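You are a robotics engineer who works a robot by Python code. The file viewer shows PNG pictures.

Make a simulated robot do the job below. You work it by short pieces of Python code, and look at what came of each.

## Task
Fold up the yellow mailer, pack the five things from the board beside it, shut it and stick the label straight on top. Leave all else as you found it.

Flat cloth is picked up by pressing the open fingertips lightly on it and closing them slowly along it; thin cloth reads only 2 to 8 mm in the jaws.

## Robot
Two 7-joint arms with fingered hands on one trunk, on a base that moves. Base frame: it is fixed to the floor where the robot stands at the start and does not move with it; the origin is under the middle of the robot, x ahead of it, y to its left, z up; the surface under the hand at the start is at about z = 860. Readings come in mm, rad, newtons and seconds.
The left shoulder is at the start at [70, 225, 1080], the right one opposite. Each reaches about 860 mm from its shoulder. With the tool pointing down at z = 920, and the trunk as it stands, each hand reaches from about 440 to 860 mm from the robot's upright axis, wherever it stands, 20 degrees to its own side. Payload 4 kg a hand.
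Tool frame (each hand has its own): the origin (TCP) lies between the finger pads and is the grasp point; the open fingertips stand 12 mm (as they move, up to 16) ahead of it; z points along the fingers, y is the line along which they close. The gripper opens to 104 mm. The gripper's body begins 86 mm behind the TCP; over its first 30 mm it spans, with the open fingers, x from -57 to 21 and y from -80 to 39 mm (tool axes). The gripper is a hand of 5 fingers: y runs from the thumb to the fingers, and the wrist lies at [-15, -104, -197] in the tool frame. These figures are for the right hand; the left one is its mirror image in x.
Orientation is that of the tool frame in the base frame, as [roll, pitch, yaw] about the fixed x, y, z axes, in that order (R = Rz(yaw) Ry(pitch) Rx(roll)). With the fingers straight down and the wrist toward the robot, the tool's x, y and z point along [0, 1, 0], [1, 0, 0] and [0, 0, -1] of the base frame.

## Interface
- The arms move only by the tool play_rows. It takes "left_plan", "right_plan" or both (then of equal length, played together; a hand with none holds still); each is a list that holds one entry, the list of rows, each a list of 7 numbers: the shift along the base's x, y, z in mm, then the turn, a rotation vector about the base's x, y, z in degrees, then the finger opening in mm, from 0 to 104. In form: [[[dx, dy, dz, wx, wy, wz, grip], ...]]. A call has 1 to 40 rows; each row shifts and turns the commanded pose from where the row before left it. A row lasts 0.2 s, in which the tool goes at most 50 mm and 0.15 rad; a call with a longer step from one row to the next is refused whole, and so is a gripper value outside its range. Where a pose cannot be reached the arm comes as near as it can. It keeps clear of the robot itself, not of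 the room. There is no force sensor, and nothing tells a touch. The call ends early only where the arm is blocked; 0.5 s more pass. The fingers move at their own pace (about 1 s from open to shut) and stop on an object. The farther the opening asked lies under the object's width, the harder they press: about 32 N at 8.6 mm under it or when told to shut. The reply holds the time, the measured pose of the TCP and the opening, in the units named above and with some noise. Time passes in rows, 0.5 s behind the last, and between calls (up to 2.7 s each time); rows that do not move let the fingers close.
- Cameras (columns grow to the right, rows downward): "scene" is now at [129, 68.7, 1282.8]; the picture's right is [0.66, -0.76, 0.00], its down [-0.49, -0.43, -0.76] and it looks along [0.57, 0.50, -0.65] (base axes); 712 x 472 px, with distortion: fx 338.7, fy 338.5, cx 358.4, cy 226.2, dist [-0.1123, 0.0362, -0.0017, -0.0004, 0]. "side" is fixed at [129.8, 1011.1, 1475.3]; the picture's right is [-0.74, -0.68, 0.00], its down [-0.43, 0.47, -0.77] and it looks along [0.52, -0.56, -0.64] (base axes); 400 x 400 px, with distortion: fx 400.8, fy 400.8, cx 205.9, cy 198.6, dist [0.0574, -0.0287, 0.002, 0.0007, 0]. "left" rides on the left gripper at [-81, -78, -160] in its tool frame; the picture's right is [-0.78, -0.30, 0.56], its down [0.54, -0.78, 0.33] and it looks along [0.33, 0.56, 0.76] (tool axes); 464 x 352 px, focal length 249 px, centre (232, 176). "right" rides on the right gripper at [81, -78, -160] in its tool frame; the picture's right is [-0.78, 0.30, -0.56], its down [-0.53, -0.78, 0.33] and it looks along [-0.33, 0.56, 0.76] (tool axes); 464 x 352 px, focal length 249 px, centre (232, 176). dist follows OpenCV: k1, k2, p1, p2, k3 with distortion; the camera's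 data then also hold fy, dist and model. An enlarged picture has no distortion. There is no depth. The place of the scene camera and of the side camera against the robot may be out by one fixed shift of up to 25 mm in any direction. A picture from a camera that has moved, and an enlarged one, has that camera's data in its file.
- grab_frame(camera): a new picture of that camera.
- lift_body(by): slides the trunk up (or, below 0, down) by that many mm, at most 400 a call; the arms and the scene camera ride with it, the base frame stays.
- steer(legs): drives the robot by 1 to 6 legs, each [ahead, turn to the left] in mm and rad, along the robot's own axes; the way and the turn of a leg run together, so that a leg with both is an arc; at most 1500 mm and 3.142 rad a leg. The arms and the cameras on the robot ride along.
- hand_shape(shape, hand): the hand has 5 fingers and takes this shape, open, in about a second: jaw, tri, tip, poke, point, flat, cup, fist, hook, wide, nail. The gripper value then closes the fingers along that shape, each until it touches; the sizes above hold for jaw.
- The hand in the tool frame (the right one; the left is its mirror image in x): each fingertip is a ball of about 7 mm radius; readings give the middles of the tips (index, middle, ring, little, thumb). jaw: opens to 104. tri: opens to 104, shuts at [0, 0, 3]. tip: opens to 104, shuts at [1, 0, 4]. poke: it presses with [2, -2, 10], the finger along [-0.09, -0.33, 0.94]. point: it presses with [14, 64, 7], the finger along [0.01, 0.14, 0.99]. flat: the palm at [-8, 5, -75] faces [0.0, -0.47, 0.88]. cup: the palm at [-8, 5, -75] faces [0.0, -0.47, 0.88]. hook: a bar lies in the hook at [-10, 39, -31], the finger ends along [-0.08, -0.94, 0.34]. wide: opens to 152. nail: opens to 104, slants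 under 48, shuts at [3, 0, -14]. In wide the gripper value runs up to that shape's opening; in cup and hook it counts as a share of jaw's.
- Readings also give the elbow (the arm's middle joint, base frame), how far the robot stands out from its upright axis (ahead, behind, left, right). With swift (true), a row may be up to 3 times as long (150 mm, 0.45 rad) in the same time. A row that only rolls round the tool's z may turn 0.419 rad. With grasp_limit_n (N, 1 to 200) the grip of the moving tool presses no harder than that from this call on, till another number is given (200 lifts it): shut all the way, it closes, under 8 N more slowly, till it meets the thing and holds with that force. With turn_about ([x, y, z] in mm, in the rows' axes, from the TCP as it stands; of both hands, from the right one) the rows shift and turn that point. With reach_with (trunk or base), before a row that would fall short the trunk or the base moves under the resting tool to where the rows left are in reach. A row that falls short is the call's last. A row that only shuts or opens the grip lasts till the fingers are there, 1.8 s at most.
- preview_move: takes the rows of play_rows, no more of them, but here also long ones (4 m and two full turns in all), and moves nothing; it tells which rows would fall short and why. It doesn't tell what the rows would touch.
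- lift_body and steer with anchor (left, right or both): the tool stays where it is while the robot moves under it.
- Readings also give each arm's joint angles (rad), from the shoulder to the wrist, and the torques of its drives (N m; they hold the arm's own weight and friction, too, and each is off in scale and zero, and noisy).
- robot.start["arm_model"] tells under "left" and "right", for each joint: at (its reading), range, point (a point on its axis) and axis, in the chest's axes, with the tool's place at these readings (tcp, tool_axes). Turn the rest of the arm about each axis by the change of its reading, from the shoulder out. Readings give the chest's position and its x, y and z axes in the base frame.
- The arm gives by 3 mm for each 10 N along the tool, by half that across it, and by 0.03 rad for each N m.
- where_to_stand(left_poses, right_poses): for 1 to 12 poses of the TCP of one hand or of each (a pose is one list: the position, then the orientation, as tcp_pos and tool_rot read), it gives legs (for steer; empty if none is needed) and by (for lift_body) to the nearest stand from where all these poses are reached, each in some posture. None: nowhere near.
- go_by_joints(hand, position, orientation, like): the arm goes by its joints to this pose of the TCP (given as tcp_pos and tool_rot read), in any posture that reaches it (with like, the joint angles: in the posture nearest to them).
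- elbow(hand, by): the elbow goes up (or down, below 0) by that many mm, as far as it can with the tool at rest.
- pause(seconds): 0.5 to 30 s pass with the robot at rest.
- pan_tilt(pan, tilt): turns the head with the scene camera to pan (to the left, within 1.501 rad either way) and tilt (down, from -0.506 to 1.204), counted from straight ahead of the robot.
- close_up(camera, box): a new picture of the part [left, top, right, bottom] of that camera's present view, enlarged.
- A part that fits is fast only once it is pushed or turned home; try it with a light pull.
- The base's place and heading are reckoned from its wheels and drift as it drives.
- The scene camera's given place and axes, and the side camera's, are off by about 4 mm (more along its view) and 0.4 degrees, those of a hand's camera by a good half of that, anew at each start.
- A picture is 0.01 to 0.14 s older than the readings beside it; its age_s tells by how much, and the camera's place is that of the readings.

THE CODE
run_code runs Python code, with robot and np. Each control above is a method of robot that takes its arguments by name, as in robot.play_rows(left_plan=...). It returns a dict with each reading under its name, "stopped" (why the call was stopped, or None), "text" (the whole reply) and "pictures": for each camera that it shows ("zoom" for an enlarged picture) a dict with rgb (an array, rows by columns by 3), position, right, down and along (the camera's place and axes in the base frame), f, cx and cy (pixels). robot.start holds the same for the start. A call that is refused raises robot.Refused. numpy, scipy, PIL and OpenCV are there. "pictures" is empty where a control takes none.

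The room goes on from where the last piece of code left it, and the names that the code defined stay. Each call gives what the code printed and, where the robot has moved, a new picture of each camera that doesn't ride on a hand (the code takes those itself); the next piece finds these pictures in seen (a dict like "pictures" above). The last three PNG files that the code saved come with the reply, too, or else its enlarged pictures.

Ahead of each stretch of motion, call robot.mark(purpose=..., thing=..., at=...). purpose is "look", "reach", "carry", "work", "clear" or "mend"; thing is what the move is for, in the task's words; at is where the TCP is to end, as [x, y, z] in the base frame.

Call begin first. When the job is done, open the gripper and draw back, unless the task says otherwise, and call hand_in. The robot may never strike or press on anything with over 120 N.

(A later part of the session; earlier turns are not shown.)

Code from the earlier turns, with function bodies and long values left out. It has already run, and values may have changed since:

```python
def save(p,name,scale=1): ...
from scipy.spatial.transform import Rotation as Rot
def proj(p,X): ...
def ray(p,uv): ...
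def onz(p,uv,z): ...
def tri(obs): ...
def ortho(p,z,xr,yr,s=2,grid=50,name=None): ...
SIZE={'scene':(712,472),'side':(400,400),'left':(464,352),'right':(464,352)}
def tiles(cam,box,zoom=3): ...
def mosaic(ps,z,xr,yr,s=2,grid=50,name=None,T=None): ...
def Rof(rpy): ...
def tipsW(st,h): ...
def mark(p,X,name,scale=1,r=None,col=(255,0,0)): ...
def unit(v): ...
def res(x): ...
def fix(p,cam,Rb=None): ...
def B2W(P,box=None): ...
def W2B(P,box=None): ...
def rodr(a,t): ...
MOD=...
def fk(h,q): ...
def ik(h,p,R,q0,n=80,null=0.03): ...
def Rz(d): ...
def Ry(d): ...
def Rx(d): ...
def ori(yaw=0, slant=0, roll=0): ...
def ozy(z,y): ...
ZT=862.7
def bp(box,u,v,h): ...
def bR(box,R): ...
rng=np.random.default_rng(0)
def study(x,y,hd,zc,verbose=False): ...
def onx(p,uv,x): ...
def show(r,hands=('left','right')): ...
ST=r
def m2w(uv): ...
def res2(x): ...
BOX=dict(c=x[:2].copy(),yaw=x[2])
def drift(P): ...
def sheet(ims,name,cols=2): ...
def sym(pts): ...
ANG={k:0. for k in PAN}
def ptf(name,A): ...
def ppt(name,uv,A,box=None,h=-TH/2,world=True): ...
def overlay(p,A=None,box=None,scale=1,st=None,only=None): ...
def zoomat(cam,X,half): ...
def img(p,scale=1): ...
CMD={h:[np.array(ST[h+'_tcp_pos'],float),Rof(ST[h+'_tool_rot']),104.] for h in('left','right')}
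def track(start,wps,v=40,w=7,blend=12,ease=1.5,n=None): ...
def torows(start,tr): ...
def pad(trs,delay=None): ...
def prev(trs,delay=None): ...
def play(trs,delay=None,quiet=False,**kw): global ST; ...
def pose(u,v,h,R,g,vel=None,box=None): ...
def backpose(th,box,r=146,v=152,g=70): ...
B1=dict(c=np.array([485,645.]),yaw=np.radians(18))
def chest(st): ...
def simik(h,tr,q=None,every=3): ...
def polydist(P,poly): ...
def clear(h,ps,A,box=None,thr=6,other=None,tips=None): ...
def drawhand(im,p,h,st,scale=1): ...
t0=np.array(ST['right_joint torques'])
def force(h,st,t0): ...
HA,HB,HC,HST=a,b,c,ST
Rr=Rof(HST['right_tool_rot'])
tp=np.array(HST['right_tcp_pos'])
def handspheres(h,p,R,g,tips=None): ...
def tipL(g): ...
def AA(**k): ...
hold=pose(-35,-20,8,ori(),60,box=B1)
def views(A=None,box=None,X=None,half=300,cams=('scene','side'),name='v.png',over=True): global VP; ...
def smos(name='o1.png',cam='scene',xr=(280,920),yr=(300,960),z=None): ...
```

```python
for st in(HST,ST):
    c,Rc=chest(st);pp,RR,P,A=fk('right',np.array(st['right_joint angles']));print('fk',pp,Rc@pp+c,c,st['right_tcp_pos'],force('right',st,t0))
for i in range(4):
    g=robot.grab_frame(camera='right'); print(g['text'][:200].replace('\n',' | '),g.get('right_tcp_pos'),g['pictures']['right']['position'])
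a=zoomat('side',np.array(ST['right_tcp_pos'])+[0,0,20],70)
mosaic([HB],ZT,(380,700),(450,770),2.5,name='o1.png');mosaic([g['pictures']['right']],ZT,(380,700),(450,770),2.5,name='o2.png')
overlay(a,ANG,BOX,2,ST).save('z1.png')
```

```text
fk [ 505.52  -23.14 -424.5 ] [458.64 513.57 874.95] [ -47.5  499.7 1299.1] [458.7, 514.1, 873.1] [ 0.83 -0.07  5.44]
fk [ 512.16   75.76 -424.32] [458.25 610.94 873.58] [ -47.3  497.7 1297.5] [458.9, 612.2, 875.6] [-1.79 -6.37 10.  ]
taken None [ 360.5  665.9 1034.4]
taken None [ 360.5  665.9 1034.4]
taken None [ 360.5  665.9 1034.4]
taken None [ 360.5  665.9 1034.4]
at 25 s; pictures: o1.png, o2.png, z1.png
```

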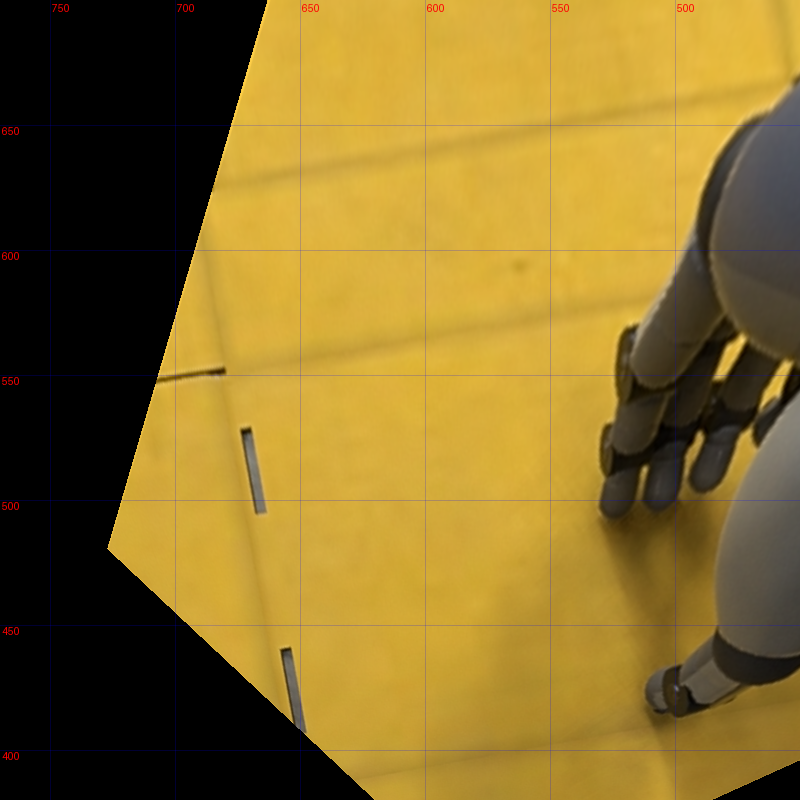

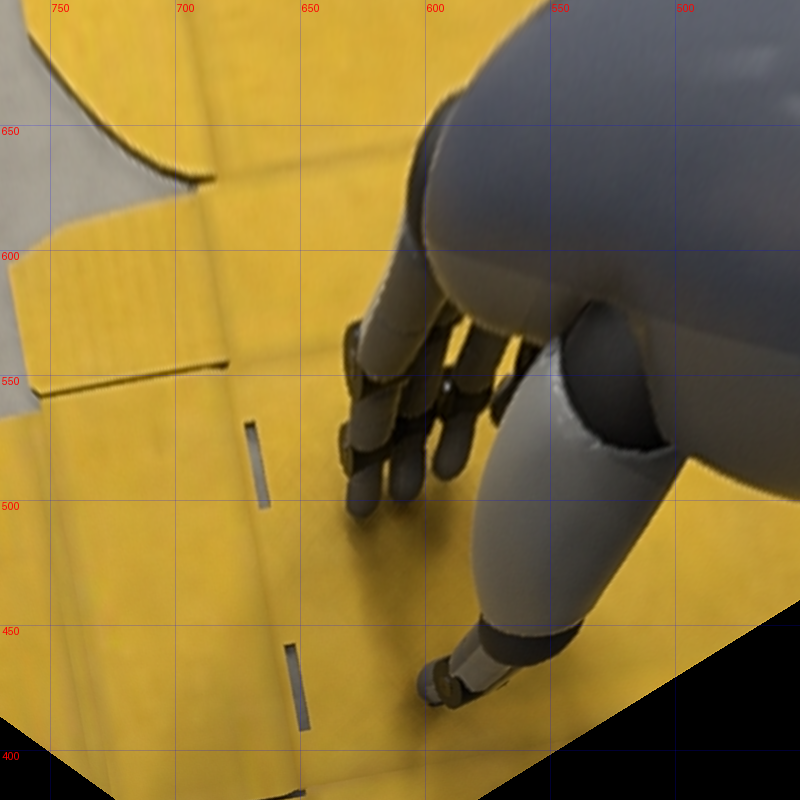

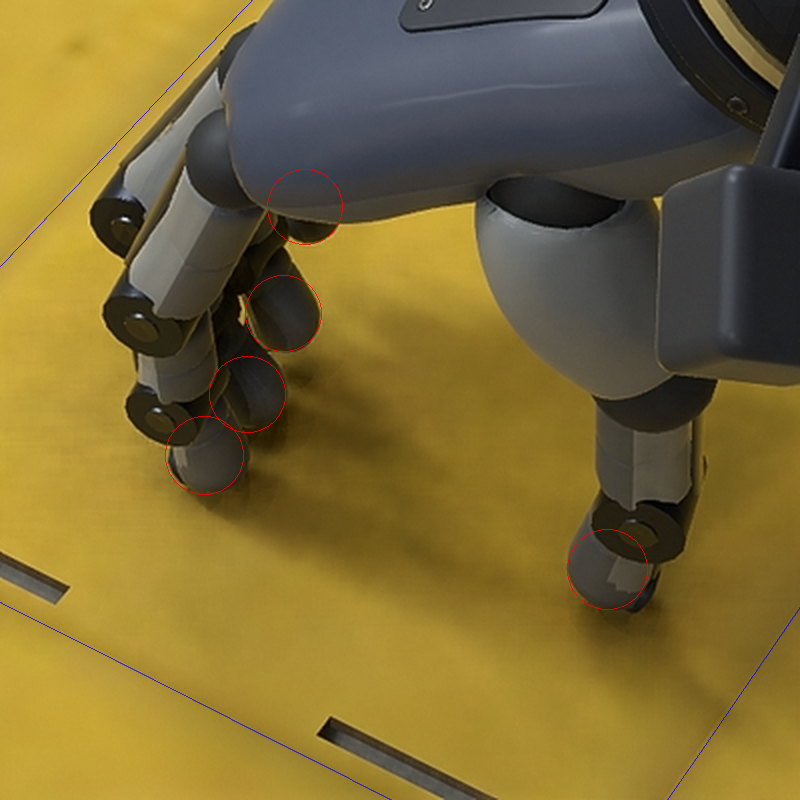

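```python
def thumbT(g): return np.array([0,-g/2-8,3.2])
def frontpose(th,r=56,v=88,g=50,box=None,al=None):
    t=np.radians(th); al=np.interp(th,[0,90,130],[58,6,-6]) if al is None else al
    R=ori(0,al); tip=np.array([-84.3-r*np.cos(t)-9*np.sin(t),v,-1.4+r*np.sin(t)-9*np.cos(t)])
    return pose(*(tip-R@thumbT(g)),R,g,box=box)
holdF=pose(-5,-55,6.5,ori(78),90)
c0=W2B(CMD['right'][0])-[0,0,ZT]; print(c0)
trR=track(CMD['right'],[(CMD['right'][0]+[0,-6,22],CMD['right'][1],62,25),pose(-5,-50,28,ori(72),88),pose(-5,-55,14,ori(78),90,20),holdF+(8,)],blend=5)
f0=frontpose(-9,r=100);f1=frontpose(-9)
trL=track(CMD['left'],[(np.array([560,890,935.]),CMD['left'][1],66),(np.array([350,770,965.]),ori(-25,62,-20),56),(f0[0]+[-12,15,25],f0[1],50),f0+(25,),f1+(20,)],blend=14)
trA=track(f1,[frontpose(t) for t in range(0,116,5)],v=14,blend=4)
T=pad({'right':trR,'left':trL}); print(len(trR),len(trL),len(trA))
for i in range(len(T['left'])): print(i,clear('left',T['left'][i],ANG,other=T['right'][i],thr=10))
for t in range(0,131,10): print(t,clear('left',frontpose(t),AA(front=t),other=holdF,thr=5),'| R:',[s for s in clear('right',holdF,AA(front=t),thr=5).split() if not s.startswith(('floor','TABLE'))])
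r=prev({'right':trR,'left':trL+trA}); simik('left',trL+trA)
```

```text
[-17.34  80.57   8.  ]
14 28 12
0 
1 
2 
3 
4 
5 
6 
7 
8 
9 
10 
11 
12 
13 
14 
15 
16 
17 
18 
19 
20 
21 
22 
23 
24 
25 
26 front/thumbtip:6.2 front/thumb:7.7
27 front/thumb:3.0 front/thumbtip:3.8
0 front/thumbtip:-3.8 front/thumb:-1.2 | R: []
10 front/thumbtip:-2.5 front/thumb:-0.2 | R: []
20 front/thumbtip:-1.4 front/thumb:0.9 | R: []
30 front/thumbtip:-0.3 front/thumb:2.1 | R: []
40 front/thumbtip:0.1 front/thumb:3.5 | R: []
50 front/thumbtip:0.1 front/thumb:4.8 | R: []
60 front/thumbtip:0.1 | R: []
70 front/thumbtip:0.1 | R: []
80 front/thumbtip:0.1 | R: []
90 front/thumbtip:0.1 | R: []
100 front/thumbtip:0.1 | R: []
110 front/thumbtip:0.1 | R: []
120 front/thumbtip:0.1 | R: []
130 front/thumbtip:0.1 | R: []
40 rows; left hand would fall short: row 23, 24, 25, 26, 28, 36, 37, 38, 39, 40 (row 23: the arm would meet the robot's body; short by 38.0 mm and 0.105 rad; the last pose is in reach with the trunk moved by -200.0 mm; with reach_with the robot looks for a place from which the rows are in reach)
right hand would fall short: row 11 (row 11: joint 3, 5 at its end (1 is at the shoulder); short by 8.0 mm and 0.07 rad; another posture of the arm reaches the last pose; with reach_with the robot looks for a place from which the rows are in reach)
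left fingertips at the last pose, as now bent (base frame): [[480.0, 620.0, 914.0], [477.0, 637.0, 914.0], [476.0, 653.0, 918.0], [474.0, 669.0, 931.0], [396.0, 611.0, 917.0]]
right fingertips at the last pose, as now bent (base frame): [[489.0, 521.0, 866.0], [506.0, 521.0, 866.0], [522.0, 521.0, 870.0], [538.0, 522.0, 882.0], [493.0, 446.0, 867.0]]
0 [ 0.49  0.23  0.45  0.87  1.   -0.98  0.81] 0.0 0.64 elbow [ 167.  824. 1026.]
3 [ 0.21  0.31  0.33  1.4   1.03 -1.    1.08] 0.0 0.71 elbow [ 83. 839. 997.]
6 [ 0.    0.34  0.25  1.64  1.04 -0.76  0.9 ] 0.0 0.75 elbow [ 17. 845. 989.]
9 [-0.19  0.38  0.19  1.8   1.05 -0.49  0.64] 0.0 0.71 elbow [-41. 850. 995.]
12 [-0.37  0.51  0.06  1.91  1.13 -0.14  0.34] 0.0 0.6 elbow [ -90.  882. 1022.]
15 [-0.5   0.68 -0.09  1.98  1.01  0.23  0.2 ] 0.0 0.53 elbow [-114.  925. 1062.]
18 [-0.6   0.73 -0.17  2.02  0.84  0.46 -0.01] 0.0 0.49 elbow [-133.  934. 1081.]
21 [-0.67  0.23 -0.33  2.01  0.79  0.5  -0.67] 0.0 0.48 elbow [-184.  781. 1032.]
24 [-0.49  0.15 -0.67  1.73  0.99  0.91 -1.09] 0.0 0.55 elbow [-138.  753. 1001.]
27 [-0.33  0.22 -0.77  1.7   1.21  0.96 -1.2 ] 0.0 0.62 elbow [-88. 778. 985.]
30 [-0.34  0.23 -0.75  1.93  1.58  0.88 -1.59] 0.0 0.58 elbow [-94. 783. 988.]
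33 [-0.12  0.28 -0.79  2.14  2.33  1.18 -2.13] 0.0 0.38 elbow [-24. 802. 977.]
36 [ 0.09  0.15 -0.61  2.09  2.8   1.48 -2.46] 0.0 0.06 elbow [ 49. 767. 972.]
39 [ 0.14 -0.08 -0.37  1.95  2.84  1.55 -2.74] 2.2 0.02 elbow [ 74. 697. 976.]
at 25 s; pictures: scene, side
```

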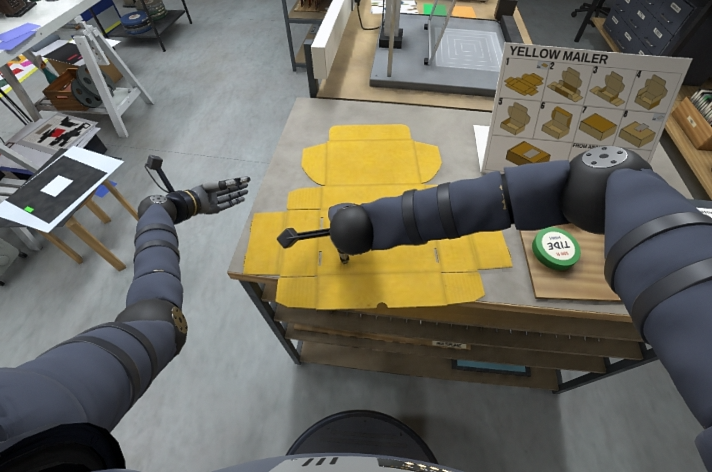

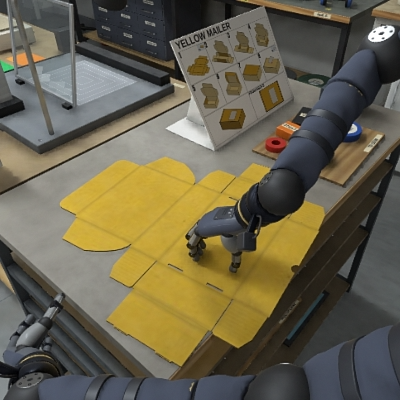

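```python
def swivel(h,p,R,q0=None,n=40):
    c,Rc=chest(ST); m=MOD[h]; out=[]
    for i in range(n):
        q=rng.uniform(m['rng'][:,0],m['rng'][:,1])*0.8; q[3]=1.5
        q,e,mg,P=ik(h,Rc.T@(p-c),Rc.T@R,q,40,null=0)
        if e<2: out.append((np.sign(q[5]),(Rc@P[3]+c)[2],q,mg,Rc@P[3]+c))
    out.sort(key=lambda o:o[:2]); last=None
    for o in out:
        if last is None or o[0]!=last[0] or o[1]-last[1]>20: print('  ',o[2],round(o[3],2),o[4].round()); last=o
print('R hold');swivel('right',holdF[0],holdF[1])
print('R now');swivel('right',*CMD['right'][:2])
def frontpose(th,r=58,v=85,g=50,box=None,y0=-40,y1=-15,a0=45):
    t=np.radians(th); al=np.interp(th,[0,80,130],[a0,10,0]); yw=np.interp(th,[0,100],[y0,y1])
    R=ori(yw,al); tip=np.array([-84.3-r*np.cos(t)-9*np.sin(t),v,-1.4+r*np.sin(t)-9*np.cos(t)])
    return pose(*(tip-R@thumbT(g)),R,g,box=box)
print('L0');swivel('left',*frontpose(-9)[:2]);print('L1');swivel('left',*frontpose(110)[:2])
```

```text
R hold
   [ 0.47 -0.13 -0.03  1.32  0.53 -1.65 -1.3 ] 0.27 [ 202.  335. 1016.]
   [ 0.6   0.25 -0.6   1.32  1.05 -1.34 -1.  ] 0.65 [ 239.  221. 1041.]
   [ 0.71  0.37 -0.85  1.32  1.24 -1.19 -0.92] 0.77 [ 260.  189. 1069.]
   [ 1.57  0.33 -2.39  1.32  2.84 -0.4  -1.46] 0.02 [ 362.  209. 1283.]
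   [ 0.49  0.   -0.21  1.32 -2.43  1.57  1.96] 0.4 [ 211.  295. 1016.]
   [ 0.77  0.42 -0.97  1.32 -1.82  1.12  2.24] 0.76 [ 270.  177. 1084.]
   [ 1.37  0.46 -2.01  1.32 -0.97  0.54  2.11] 0.55 [ 344.  170. 1230.]
   [ 1.58  0.31 -2.43  1.32 -0.22  0.4   1.63] 0.14 [ 363.  213. 1287.]
R now
   [ 0.25 -0.27 -0.56  1.52 -0.31 -1.26  0.34] 0.13 [125. 383. 996.]
   [ 0.72  0.12 -1.24  1.52  0.18 -1.3   1.02] 0.52 [ 263.  275. 1054.]
   [ 1.09  0.15 -1.71  1.52  0.45 -1.18  1.41] 0.55 [ 332.  269. 1144.]
   [ 1.3   0.09 -1.98  1.52  0.58 -1.07  1.64] 0.49 [ 356.  289. 1203.]
   [ 1.43  0.02 -2.15  1.52  0.66 -0.98  1.78] 0.42 [ 363.  310. 1241.]
   [ 0.25 -0.26 -0.58  1.52  2.84  1.26 -2.78] 0.02 [128. 379. 995.]
   [ 1.26  0.11 -1.93  1.52 -2.59  1.09 -1.55] 0.28 [ 352.  284. 1191.]
   [ 1.61 -0.13 -2.4   1.52 -2.39  0.82 -1.12] 0.16 [ 360.  357. 1295.]
L0
   [-0.48  0.02 -0.12  1.91  1.49 -0.46 -1.59] 0.43 [-127.  723.  995.]
   [ 0.26  0.82 -1.35  1.91 -1.4  -0.66  2.03] 0.6 [  55.  959. 1068.]
   [ 1.07  0.62 -2.41  1.91 -1.1  -1.29  2.28] 0.16 [ 228.  923. 1151.]
   [-0.36  0.41 -0.47  1.91 -0.74  0.04  0.92] 0.6 [ -92.  845. 1005.]
   [-0.1   0.69 -0.88  1.91  1.59  0.35 -1.18] 0.6 [ -21.  925. 1034.]
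   [ 0.12  0.79 -1.17  1.91  1.69  0.55 -1.14] 0.6 [  26.  950. 1055.]
   [ 0.85  0.76 -2.1   1.91  1.93  1.08 -0.97] 0.47 [ 172.  953. 1123.]
L1
   [ 0.11  0.02 -0.41  2.02 -0.11 -1.42  0.24] 0.42 [ 60. 730. 972.]
   [-0.   -0.38 -0.13  2.02 -0.28 -1.33 -0.2 ] 0.02 [ 34. 604. 992.]
   [ 0.41  0.43 -0.83  2.02  0.11 -1.42  0.78] 0.49 [ 130.  861. 1022.]
   [ 0.53  0.52 -0.99  2.02  0.17 -1.4   0.93] 0.49 [ 153.  887. 1049.]
   [ 0.64  0.57 -1.12  2.02  0.22 -1.37  1.05] 0.49 [ 173.  903. 1073.]
   [ 1.4   0.57 -2.01  2.02  0.41 -1.16  1.72] 0.49 [ 275.  911. 1242.]
   [ 1.77  0.31 -2.46  2.02  0.44 -0.97  2.18] 0.1 [ 313.  840. 1345.]
   [ 1.07  0.64 -1.62  2.02 -2.8   1.27 -1.72] 0.06 [ 233.  926. 1164.]
   [ 1.36  0.59 -1.96  2.02 -2.74  1.18 -1.47] 0.12 [ 269.  915. 1231.]
at 25 s; pictures: none, as the robot has not moved
```

```python
c,Rc=chest(ST)
def ikw(h,ps,q0,n=60,null=0): return ik(h,Rc.T@(ps[0]-c),Rc.T@ps[1],q0,n,null)
up=(CMD['right'][0]+[0,-25,70],Rz(10)@CMD['right'][1],70)
qa=ikw('right',up,ST['right_joint angles'])[0]; print(qa)
for yw in(78,60):
  for like in([0.71,0.37,-0.85,1.32,1.24,-1.19,-0.92],[1.1,.5,-1.5,1.4,1.6,-.8,-.5]):
    tgt=pose(-5,-55,80,ori(yw),90); qb=ikw('right',tgt,like)[0]; print(yw,qb)
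    for f in np.linspace(0,1,7):
        pp,RR,P,A=fk('right',qa+(qb-qa)*f); print('   ',(W2B(Rc@pp+c)-[0,0,ZT]).round(),Rc@RR[:,2],Rc@RR[:,1])
f0=frontpose(-10,r=105);f1=frontpose(-10)
trL=track(CMD['left'],[(np.array([560,890,935.]),CMD['left'][1],66),(np.array([370,790,960.]),ori(-45,55,-20),56),(f0[0]+[-12,25,25],f0[1],50),f0+(25,),f1+(20,)],blend=14)
trA=track(f1,[frontpose(t) for t in range(0,116,5)],v=14,blend=4)
r=prev({'left':trL+trA}); simik('left',trL+trA)
for i,p in enumerate(trL): 
    s=clear('left',p,ANG,other=holdF,thr=10)
    if s: print(i,s)
for t in range(0,131,10): print(t,clear('left',frontpose(t),AA(front=t),other=holdF,thr=5))
```

```text
[ 1.49  0.23 -1.98  1.73 -2.44  0.98 -1.66]
78 [ 0.79  0.41 -0.82  1.46  1.26 -1.31 -0.78]
    [-22.  56.  78.] [ 0.  0. -1.] [ 0.88  0.47 -0.  ]
    [-100.  176.  136.] [-0.57  0.57 -0.59] [ 0.82  0.35 -0.46]
    [-54. 225. 280.] [-0.38  0.89  0.25] [ 0.49  0.43 -0.76]
    [ 82. 148. 352.] [0.41 0.65 0.64] [ 0.14  0.65 -0.75]
    [172.  16. 275.] [0.98 0.13 0.18] [-0.02  0.87 -0.5 ]
    [128. -59. 135.] [ 0.76 -0.14 -0.64] [-0.    0.97 -0.23]
    [ -5. -55.  80.] [ 0.  0. -1.] [ 0.03  1.   -0.  ]
78 [ 1.18  0.57 -1.46  1.46  1.67 -0.91 -0.74]
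    [-22.  56.  78.] [ 0.  0. -1.] [ 0.88  0.47 -0.  ]
    [-98. 130. 102.] [-0.57  0.49 -0.66] [ 0.81  0.24 -0.53]
    [-66. 181. 202.] [-0.41  0.91  0.03] [ 0.39  0.21 -0.9 ]
    [ 52. 141. 262.] [0.33 0.86 0.38] [-0.09  0.43 -0.9 ]
    [139.  34. 216.] [0.92 0.4  0.03] [-0.3   0.75 -0.59]
    [110. -49. 116.] [ 0.75 -0.   -0.66] [-0.2   0.95 -0.23]
    [ -5. -55.  80.] [ 0.  0. -1.] [ 0.03  1.   -0.  ]
60 [ 0.72  0.45 -0.81  1.61  1.05 -1.22 -0.4 ]
    [-22.  56.  78.] [ 0.  0. -1.] [ 0.88  0.47 -0.  ]
    [-107.  175.  133.] [-0.58  0.58 -0.58] [ 0.81  0.33 -0.48]
    [-75. 226. 272.] [-0.38  0.89  0.26] [ 0.42  0.42 -0.81]
    [ 49. 159. 349.] [0.41 0.65 0.64] [-0.    0.7  -0.72]
    [142.  37. 286.] [0.97 0.16 0.17] [-0.1   0.94 -0.32]
    [116. -45. 152.] [ 0.76 -0.11 -0.64] [ 0.13  0.99 -0.02]
    [ -5. -55.  80.] [ 0.  0. -1.] [ 0.34  0.94 -0.  ]
60 [ 1.21  0.62 -1.55  1.61  1.39 -0.76 -0.21]
    [-22.  56.  78.] [ 0.  0. -1.] [ 0.88  0.47 -0.  ]
    [-101.  121.   96.] [-0.56  0.49 -0.67] [ 0.82  0.18 -0.55]
    [-85. 171. 184.] [-0.4   0.91 -0.01] [ 0.32  0.13 -0.94]
    [ 12. 146. 244.] [0.31 0.9  0.31] [-0.26  0.39 -0.88]
    [ 97.  58. 216.] [ 0.88  0.48 -0.02] [-0.44  0.78 -0.44]
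    [ 90. -27. 132.] [ 0.74  0.07 -0.67] [-0.11  0.99 -0.03]
    [ -5. -55.  80.] [ 0.  0. -1.] [ 0.34  0.94 -0.  ]
41 rows; left hand would fall short: row 35, 36, 37, 38, 39, 40 (row 35: the arm would meet the other arm; short by 15.0 mm and 0.122 rad; the last pose is in reach with the trunk moved by 100.0 mm; with reach_with the robot looks for a place from which the rows are in reach)
left fingertips at the last pose, as now bent (base frame): [[481.0, 598.0, 922.0], [483.0, 615.0, 922.0], [485.0, 631.0, 926.0], [487.0, 647.0, 939.0], [397.0, 612.0, 918.0]]
0 [ 0.49  0.23  0.45  0.87  1.   -0.98  0.81] 0.0 0.64 elbow [ 167.  824. 1026.]
3 [ 0.23  0.31  0.34  1.37  1.07 -1.02  1.04] 0.0 0.72 elbow [ 88. 842. 999.]
6 [ 0.07  0.36  0.28  1.51  1.23 -0.84  0.71] 0.0 0.76 elbow [ 38. 851. 993.]
9 [-0.06  0.36  0.28  1.62  1.41 -0.74  0.26] 0.0 0.76 elbow [ -2. 849. 990.]
12 [-0.15  0.3   0.34  1.7   1.58 -0.77 -0.23] 0.0 0.7 elbow [-29. 829. 985.]
15 [-0.21  0.22  0.42  1.76  1.7  -0.89 -0.69] 0.0 0.62 elbow [-49. 804. 981.]
18 [-0.27  0.17  0.47  1.83  1.78 -1.02 -1.09] 0.0 0.57 elbow [-69. 787. 981.]
21 [-0.46  0.08  0.31  1.99  1.71 -0.88 -1.36] 0.0 0.48 elbow [-126.  751.  995.]
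24 [-0.64  0.11 -0.07  2.05  1.65 -0.48 -1.66] 0.0 0.46 elbow [-177.  748. 1023.]
27 [-0.52  0.17 -0.24  1.93  1.69 -0.31 -1.72] 0.0 0.57 elbow [-141.  766. 1004.]
30 [-0.42  0.28 -0.33  1.93  1.62 -0.19 -1.54] 0.0 0.59 elbow [-113.  802.  999.]
33 [-0.43 -0.02 -0.23  2.16  0.3  -0.63 -0.45] 0.0 0.35 elbow [-113.  709.  990.]
36 [-0.07  0.12 -0.46  2.17 -0.1  -1.2   0.23] 0.0 0.35 elbow [ -0. 759. 969.]
39 [ 0.21  0.2  -0.56  2.01 -0.02 -1.43  0.46] 0.0 0.5 elbow [ 86. 789. 983.]
40 [ 0.25  0.23 -0.59  1.99  0.02 -1.44  0.51] 0.0 0.52 elbow [ 97. 800. 989.]
28 front/thumb:0.1 front/thumbtip:1.8
29 front/thumb:-6.0 front/thumbtip:-1.7 efL/thumb:9.2
0 front/thumbtip:-8.3 front/thumb:-6.9
10 front/thumbtip:-7.8 front/thumb:-5.0
20 front/thumbtip:-5.8 front/thumb:-3.4
30 front/thumbtip:-3.7 front/thumb:-1.6
40 front/thumbtip:-2.1 front/thumb:0.3
50 front/thumbtip:-0.5 front/thumb:2.4
60 front/thumbtip:0.1 front/thumb:4.4
70 front/thumbtip:0.1
80 front/thumbtip:0.1
90 front/thumbtip:0.1
100 front/thumbtip:0.1
110 front/thumbtip:0.1
120 front/thumbtip:0.1
130 front/thumbtip:0.1
at 25 s; pictures: scene, side
```

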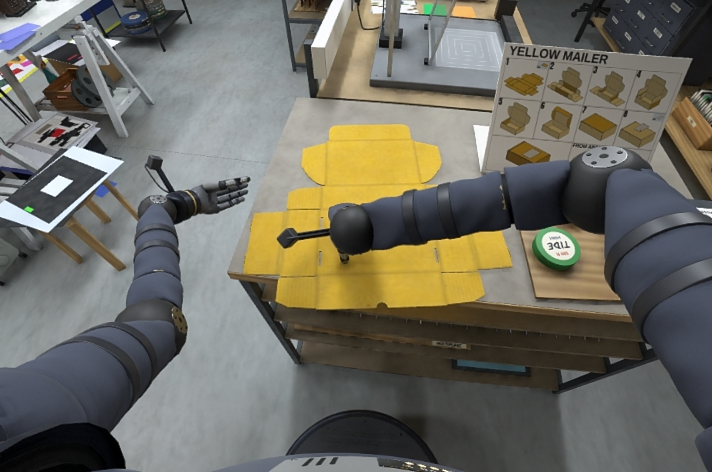

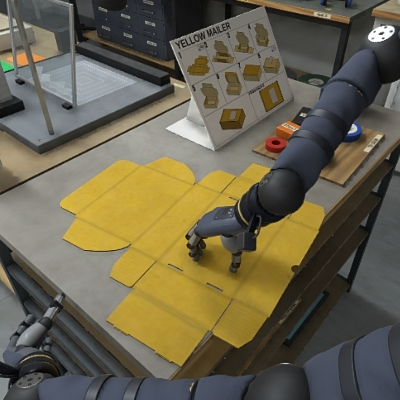

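```python
robot.mark(purpose='mend',thing='the yellow mailer',at=list(holdF[0].round()))
up=(CMD['right'][0]+[0,-20,62],Rz(8)@CMD['right'][1],84)
play({'right':track(CMD['right'],[(CMD['right'][0]+[0,-3,16],CMD['right'][1],60,20),up],blend=4,ease=1)},quiet=True)
tgt=pose(-5,-55,70,ori(72),84)
def sync(h,r=None,g=None):
    r=r or ST; CMD[h]=[np.array(r[h+'_tcp_pos'],float),Rof(r[h+'_tool_rot']),CMD[h][2] if g is None else g]
try:
    ST=robot.go_by_joints(hand='right',position=[float(x) for x in tgt[0]],orientation=[float(x) for x in Rot.from_matrix(tgt[1]).as_euler('xyz')],like=[1.2,0.58,-1.5,1.5,1.55,-0.85,-0.55])
    show(ST); CMD['right']=list(tgt); print(np.array(ST['right_tcp_pos'])-tgt[0])
except robot.Refused as e: print('refused',e)
```

```text
left off [-0.13 -2.95  2.91] [ 0.22 -0.04 -0.24] tips 
right off [0.41 0.84 0.5 ] [ 0.09  0.34 -0.2 ] tips [[7.8, 49.4, 3.9], [-10.5, 49.3, 4.3], [-27.3, 50.6, 0.3], [-43.1, 49.5, -16.2], [-0.1, -50.3, 3.3]]
t 32.0 stopped: None base [-39.2, 498.3, 0.075] chest z 1299.5
left [610.1, 889.5, 863.6] [-1.732, 0.774, -2.599] grip 70.0 jaw 
   q [0.532, 0.22, 0.489, 0.799, 0.977, -0.965, 0.744] tau [14.85, 5.93, 2.33, 5.85, 0.92, 0.21, -0.04] elbow [179.0, 824.5, 1034.9]
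right [494.2, 482.7, 932.3] [3.141, 0.002, 3.01] grip 83.1 jaw 
   q [1.131, 0.588, -1.44, 1.503, 1.564, -0.864, -0.6] tau [17.45, 1.49, 6.47, 2.73, 0.2, 0.57, -0.03] elbow [313.1, 133.3, 1180.7]
[ 0.21 -1.2  -0.4 ]
at 32 s; pictures: scene, side
```

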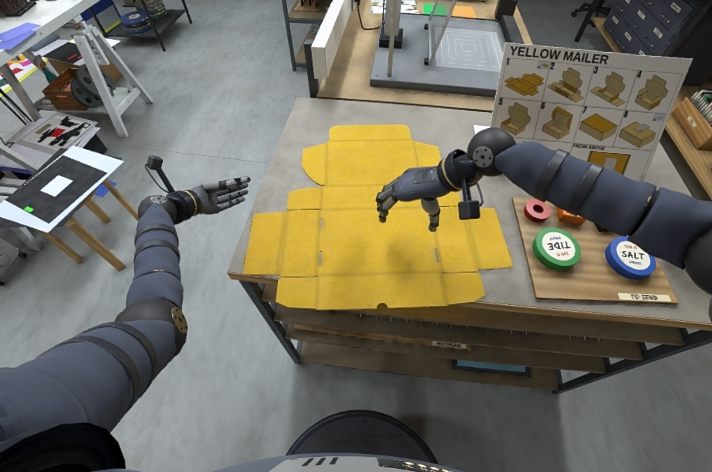

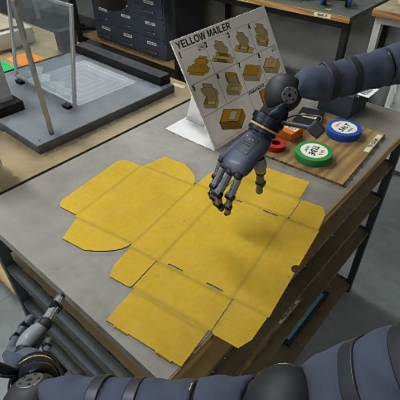

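```python
holdF=pose(-5,-55,6.5,ori(76),84)
trR=track(CMD['right'],[pose(-5,-55,15,ori(76),84,20),holdF+(7,)],blend=3)
f0=frontpose(-14,r=98);f1=frontpose(-16)
trL=track(CMD['left'],[(np.array([555,888,925.]),CMD['left'][1],66),(np.array([370,790,945.]),ori(-45,55,-20),56),(f0[0]+[-8,25,22],f0[1],50),f0+(25,),f1+(20,)],blend=14,w=7.5)
for i,p in enumerate(trL): 
    s=clear('left',p,ANG,other=holdF,thr=10)
    if s: print(i,s)
trA=track(f1,[frontpose(t) for t in range(0,116,5)],v=14,blend=4)
r=prev({'right':trR,'left':trL+trA})
if 'every row is in reach' in r['text']:
    robot.mark(purpose='reach',thing="the yellow mailer's front wall",at=list(f1[0].round()))
    play({'right':trR,'left':trL}); views(X=bp(BOX,-80,40,20),half=190,cams=('scene','side','left'))
```

```text
21 efL/thumbtip:2.6
22 front/thumbtip:6.4 efL/thumbtip:4.8
25 front/middletip:8.2 front/indextip:8.5
26 front/thumb:0.8 front/thumbtip:5.8
27 front/thumb:-4.9 front/thumbtip:4.0 efL/thumb:6.7
40 rows; left hand would fall short: row 35, 36, 37, 38, 39, 40 (row 35: joint 5 at its end (1 is at the shoulder); short by 11.0 mm and 0.087 rad; another posture of the arm reaches the last pose; with reach_with the robot looks for a place from which the rows are in reach)
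left fingertips at the last pose, as now bent (base frame): [[482.0, 598.0, 922.0], [483.0, 615.0, 922.0], [485.0, 630.0, 926.0], [487.0, 646.0, 939.0], [397.0, 611.0, 918.0]]
right fingertips at the last pose, as now bent (base frame): [[491.0, 533.0, 865.0], [508.0, 532.0, 865.0], [524.0, 532.0, 869.0], [540.0, 531.0, 884.0], [491.0, 434.0, 866.0]]
at 32 s; pictures: scene, side
```

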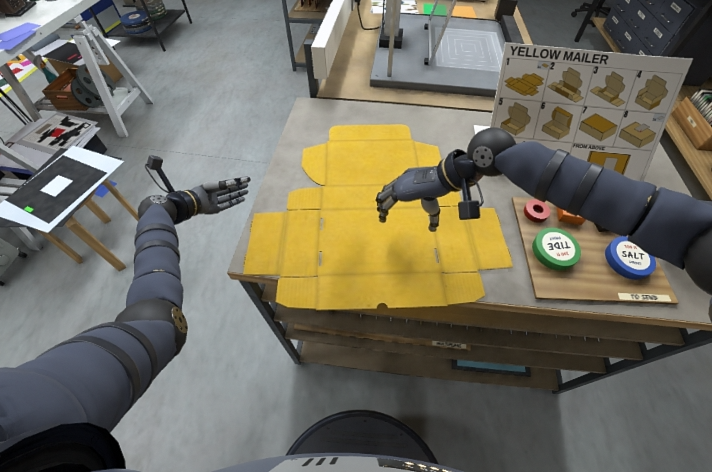

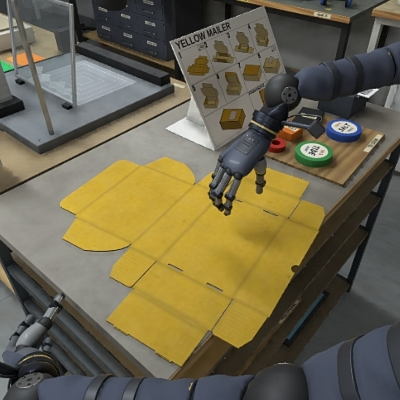

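```python
def short(r):
    t=r['text']; return t[:t.find('fingertips at')][:330].replace('\n',' ')
def pv(trs,delay=None,frm=None):
    trs=pad(trs,delay); N=len(next(iter(trs.values()))); idx=np.unique(np.linspace(0,N-1,min(N,40)).round().astype(int))
    r=robot.preview_move(**{h+'_plan':[torows(CMD[h],[t[i] for i in idx])] for h,t in trs.items()}); print(N,'rows;',short(r)); return 'every row is in reach' in r['text']
def frontpose(th,r=60,v=75,g=50,box=None,y0=-40,y1=-15,a0=45):
    t=np.radians(th); al=np.interp(th,[0,70,130],[a0,8,0]); yw=np.interp(th,[20,110],[y0,y1])
    R=ori(yw,al); tip=np.array([-84.3-r*np.cos(t)-9*np.sin(t),v,-1.4+r*np.sin(t)-9*np.cos(t)])
    return pose(*(tip-R@thumbT(g)),R,g,box=box)
for y0,a0 in[(-40,35),(-45,38),(-50,40),(-55,42),(-50,45),(-60,45)]:
    k=dict(y0=y0,a0=a0)
    f0=frontpose(-12,r=92,**k);f1=frontpose(-15,r=64,**k)
    trL=track(CMD['left'],[(np.array([555,888,925.]),CMD['left'][1],66),(np.array([380,780,950.]),ori(-55,48,-20),56),(f0[0]+[-12,20,35],f0[1],50),f0+(25,),f1+(20,)],blend=12,w=7.5)
    trA=track(f1,[frontpose(t,**k) for t in range(0,116,5)],v=14,blend=4)
    print(y0,a0); pv({'right':trR,'left':trL+trA}); print('   ',clear('left',f1,ANG,thr=5),'||',clear('left',frontpose(20,**k),AA(front=20),thr=5))
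```

```text
-40 35
40 rows; every row is in reach left 
    front/thumb:-3.8 front/thumbtip:1.0 front/middletip:2.8 front/indextip:3.2 || front/thumbtip:-7.3 front/thumb:-3.1
-45 38
41 rows; every row is in reach left 
    front/thumb:-4.4 front/thumbtip:1.9 || front/thumbtip:-7.0 front/thumb:-4.0
-50 40
41 rows; every row is in reach left 
    front/thumb:-5.3 front/thumbtip:2.6 || front/thumbtip:-7.5 front/thumb:-5.1
-55 42
42 rows; every row is in reach left 
    front/thumb:-6.3 front/thumbtip:3.4 || front/thumbtip:-8.3 front/thumb:-6.4
-50 45
42 rows; every row is in reach left 
    front/thumb:-3.0 front/thumbtip:4.6 || front/thumbtip:-7.4 front/thumb:-5.0
-60 45
43 rows; every row is in reach left 
    front/thumb:-8.0 front/thumbtip:4.6 efL/thumb:3.9 || front/thumbtip:-8.3 front/thumb:-7.8
at 32 s; pictures: scene, side
```

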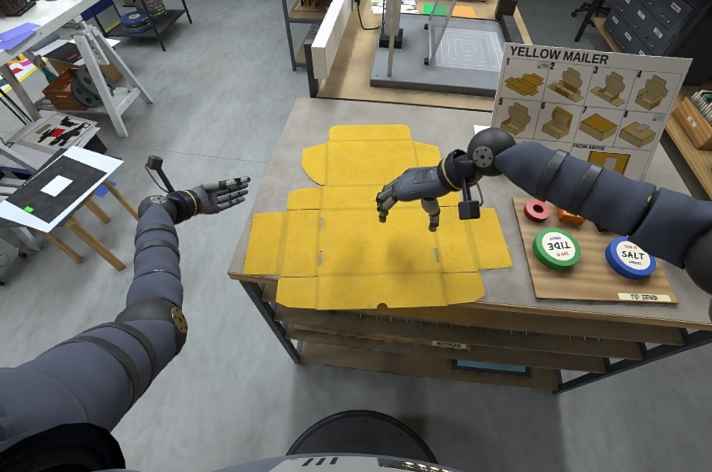

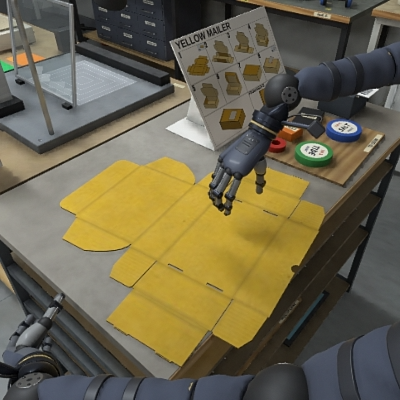

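```python
k=dict(y0=-48,a0=43,g=56)
f0=frontpose(-15,r=94,**k);f1=frontpose(-20,r=66,**k)
trL=track(CMD['left'],[(np.array([555,888,925.]),CMD['left'][1],66),(np.array([375,770,950.]),ori(-55,48,-20),58),(f0[0]+[-14,14,38],f0[1],56),f0+(25,),f1+(20,)],blend=10,w=7.5)
trA=track(f1,[frontpose(t,**k) for t in range(0,116,5)],v=14,blend=4)
for i,p in enumerate(trL): 
    s=clear('left',p,ANG,other=holdF,thr=8)
    if s: print(i,s)
if pv({'right':trR,'left':trL+trA}):
    robot.mark(purpose='reach',thing="the yellow mailer's front wall",at=list(f1[0].round()))
    play({'right':trR,'left':trL}); views(X=bp(BOX,-80,40,20),half=190,cams=('scene','side','left'))
```

```text
26 front/thumb:3.6 front/middletip:7.8
27 front/thumb:-2.6
41 rows; every row is in reach left 
t 37.9 stopped: None base [-39.2, 498.3, 0.075] chest z 1299.1
left [352.4, 571.7, 855.0] [2.39, 0.0, 0.908] grip 56.8 jaw 
   q [-0.379, 0.211, -0.271, 1.852, 1.55, -0.414, -1.525] tau [1.78, 1.09, 2.49, 6.65, 0.6, 0.19, 0.04] elbow [-99.2, 786.8, 991.4]
right [494.4, 484.1, 874.3] [3.127, 0.003, 3.076] grip 83.6 jaw 
   q [1.026, 0.525, -1.426, 1.351, 1.613, -0.827, -0.822] tau [13.91, 1.12, 3.42, 2.26, 0.03, 0.11, -0.08] elbow [305.6, 152.4, 1150.1]
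left off [-1.63 -0.93 -2.16] [-0.04 -0.05 -0.15] tips [[-6.5, 34.7, 3.9], [10.4, 35.4, 4.3], [28.1, 35.7, 0.3], [42.0, 38.4, -12.1], [-0.3, -36.2, 3.6]]
right off [0.41 0.2  5.1 ] [ 0.82 -0.23  0.07] tips [[5.9, 49.3, 4.2], [-10.5, 49.3, 4.3], [-27.3, 50.6, 0.3], [-43.3, 50.0, -15.3], [-0.1, -50.3, 3.3]]
at 38 s; pictures: scene, side, scene_v.png, side_v.png, left_v.png
```

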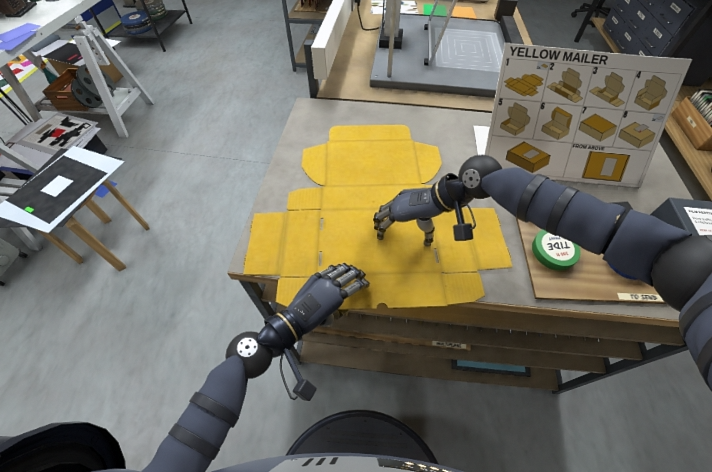

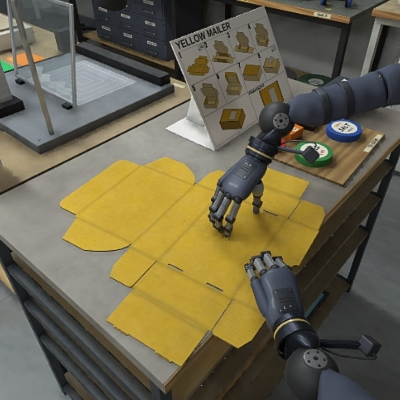

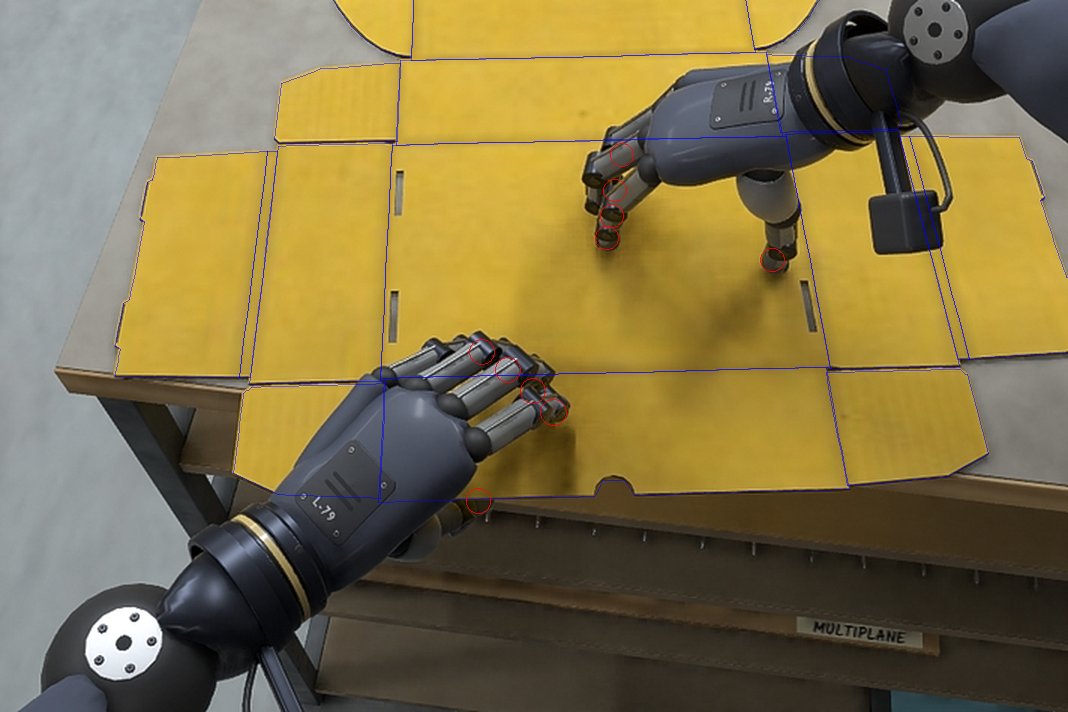

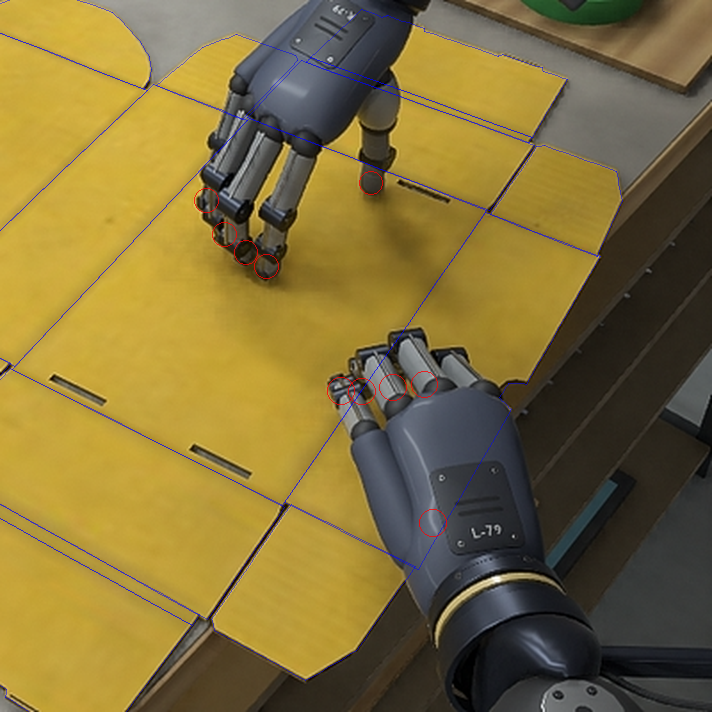

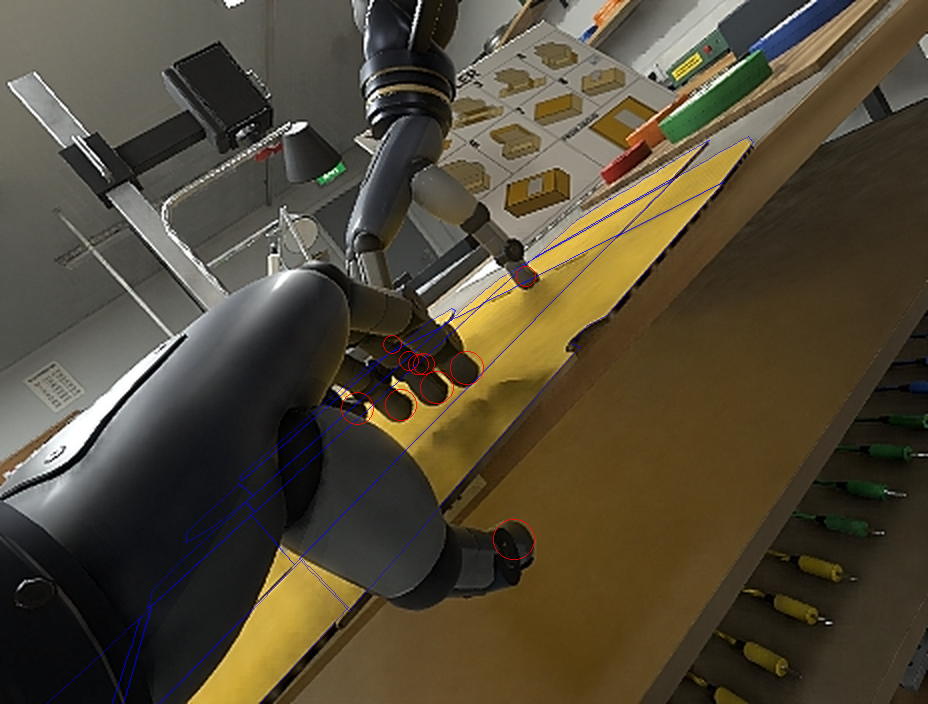

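```python
robot.mark(purpose='work',thing="the yellow mailer's front wall",at=list(trA[-1][0].round()))
trA=track(f1,[frontpose(t,r=np.interp(t,[0,60],[63,58]),**k) for t in range(0,116,5)],v=13,blend=4)
if pv({'left':trA}):
    play({'left':trA}); views(AA(front=115),X=bp(BOX,-60,20,30),half=190,cams=('scene','side','right'))
```

```text
13 rows; every row is in reach left 
t 41.0 stopped: None base [-39.2, 498.3, 0.075] chest z 1299.8
left [443.4, 598.9, 925.2] [3.105, 0.0, 1.488] grip 54.8 jaw 
   q [0.152, -0.005, -0.421, 1.965, -0.119, -1.445, 0.255] tau [11.02, -3.82, 2.66, 6.12, 0.13, 1.56, 0.12] elbow [77.3, 723.0, 975.1]
right [493.4, 484.8, 874.1] [3.14, 0.003, 3.073] grip 82.3 jaw 
   q [1.03, 0.522, -1.429, 1.349, 1.606, -0.831, -0.812] tau [13.44, 0.53, 2.5, 2.28, 0.06, 0.07, -0.06] elbow [303.3, 150.1, 1150.2]
left off [-1.41  1.18  3.08] [-0.01 -0.1   0.08] tips [[-6.5, 34.7, 3.9], [10.4, 35.4, 4.3], [28.1, 35.7, 0.3], [42.0, 38.4, -12.1], [-0.4, -33.9, 2.6]]
right off [-0.59  0.9   4.9 ] [ 0.08 -0.18 -0.1 ] tips
at 41 s; pictures: scene, side, scene_v.png, side_v.png, right_v.png
```

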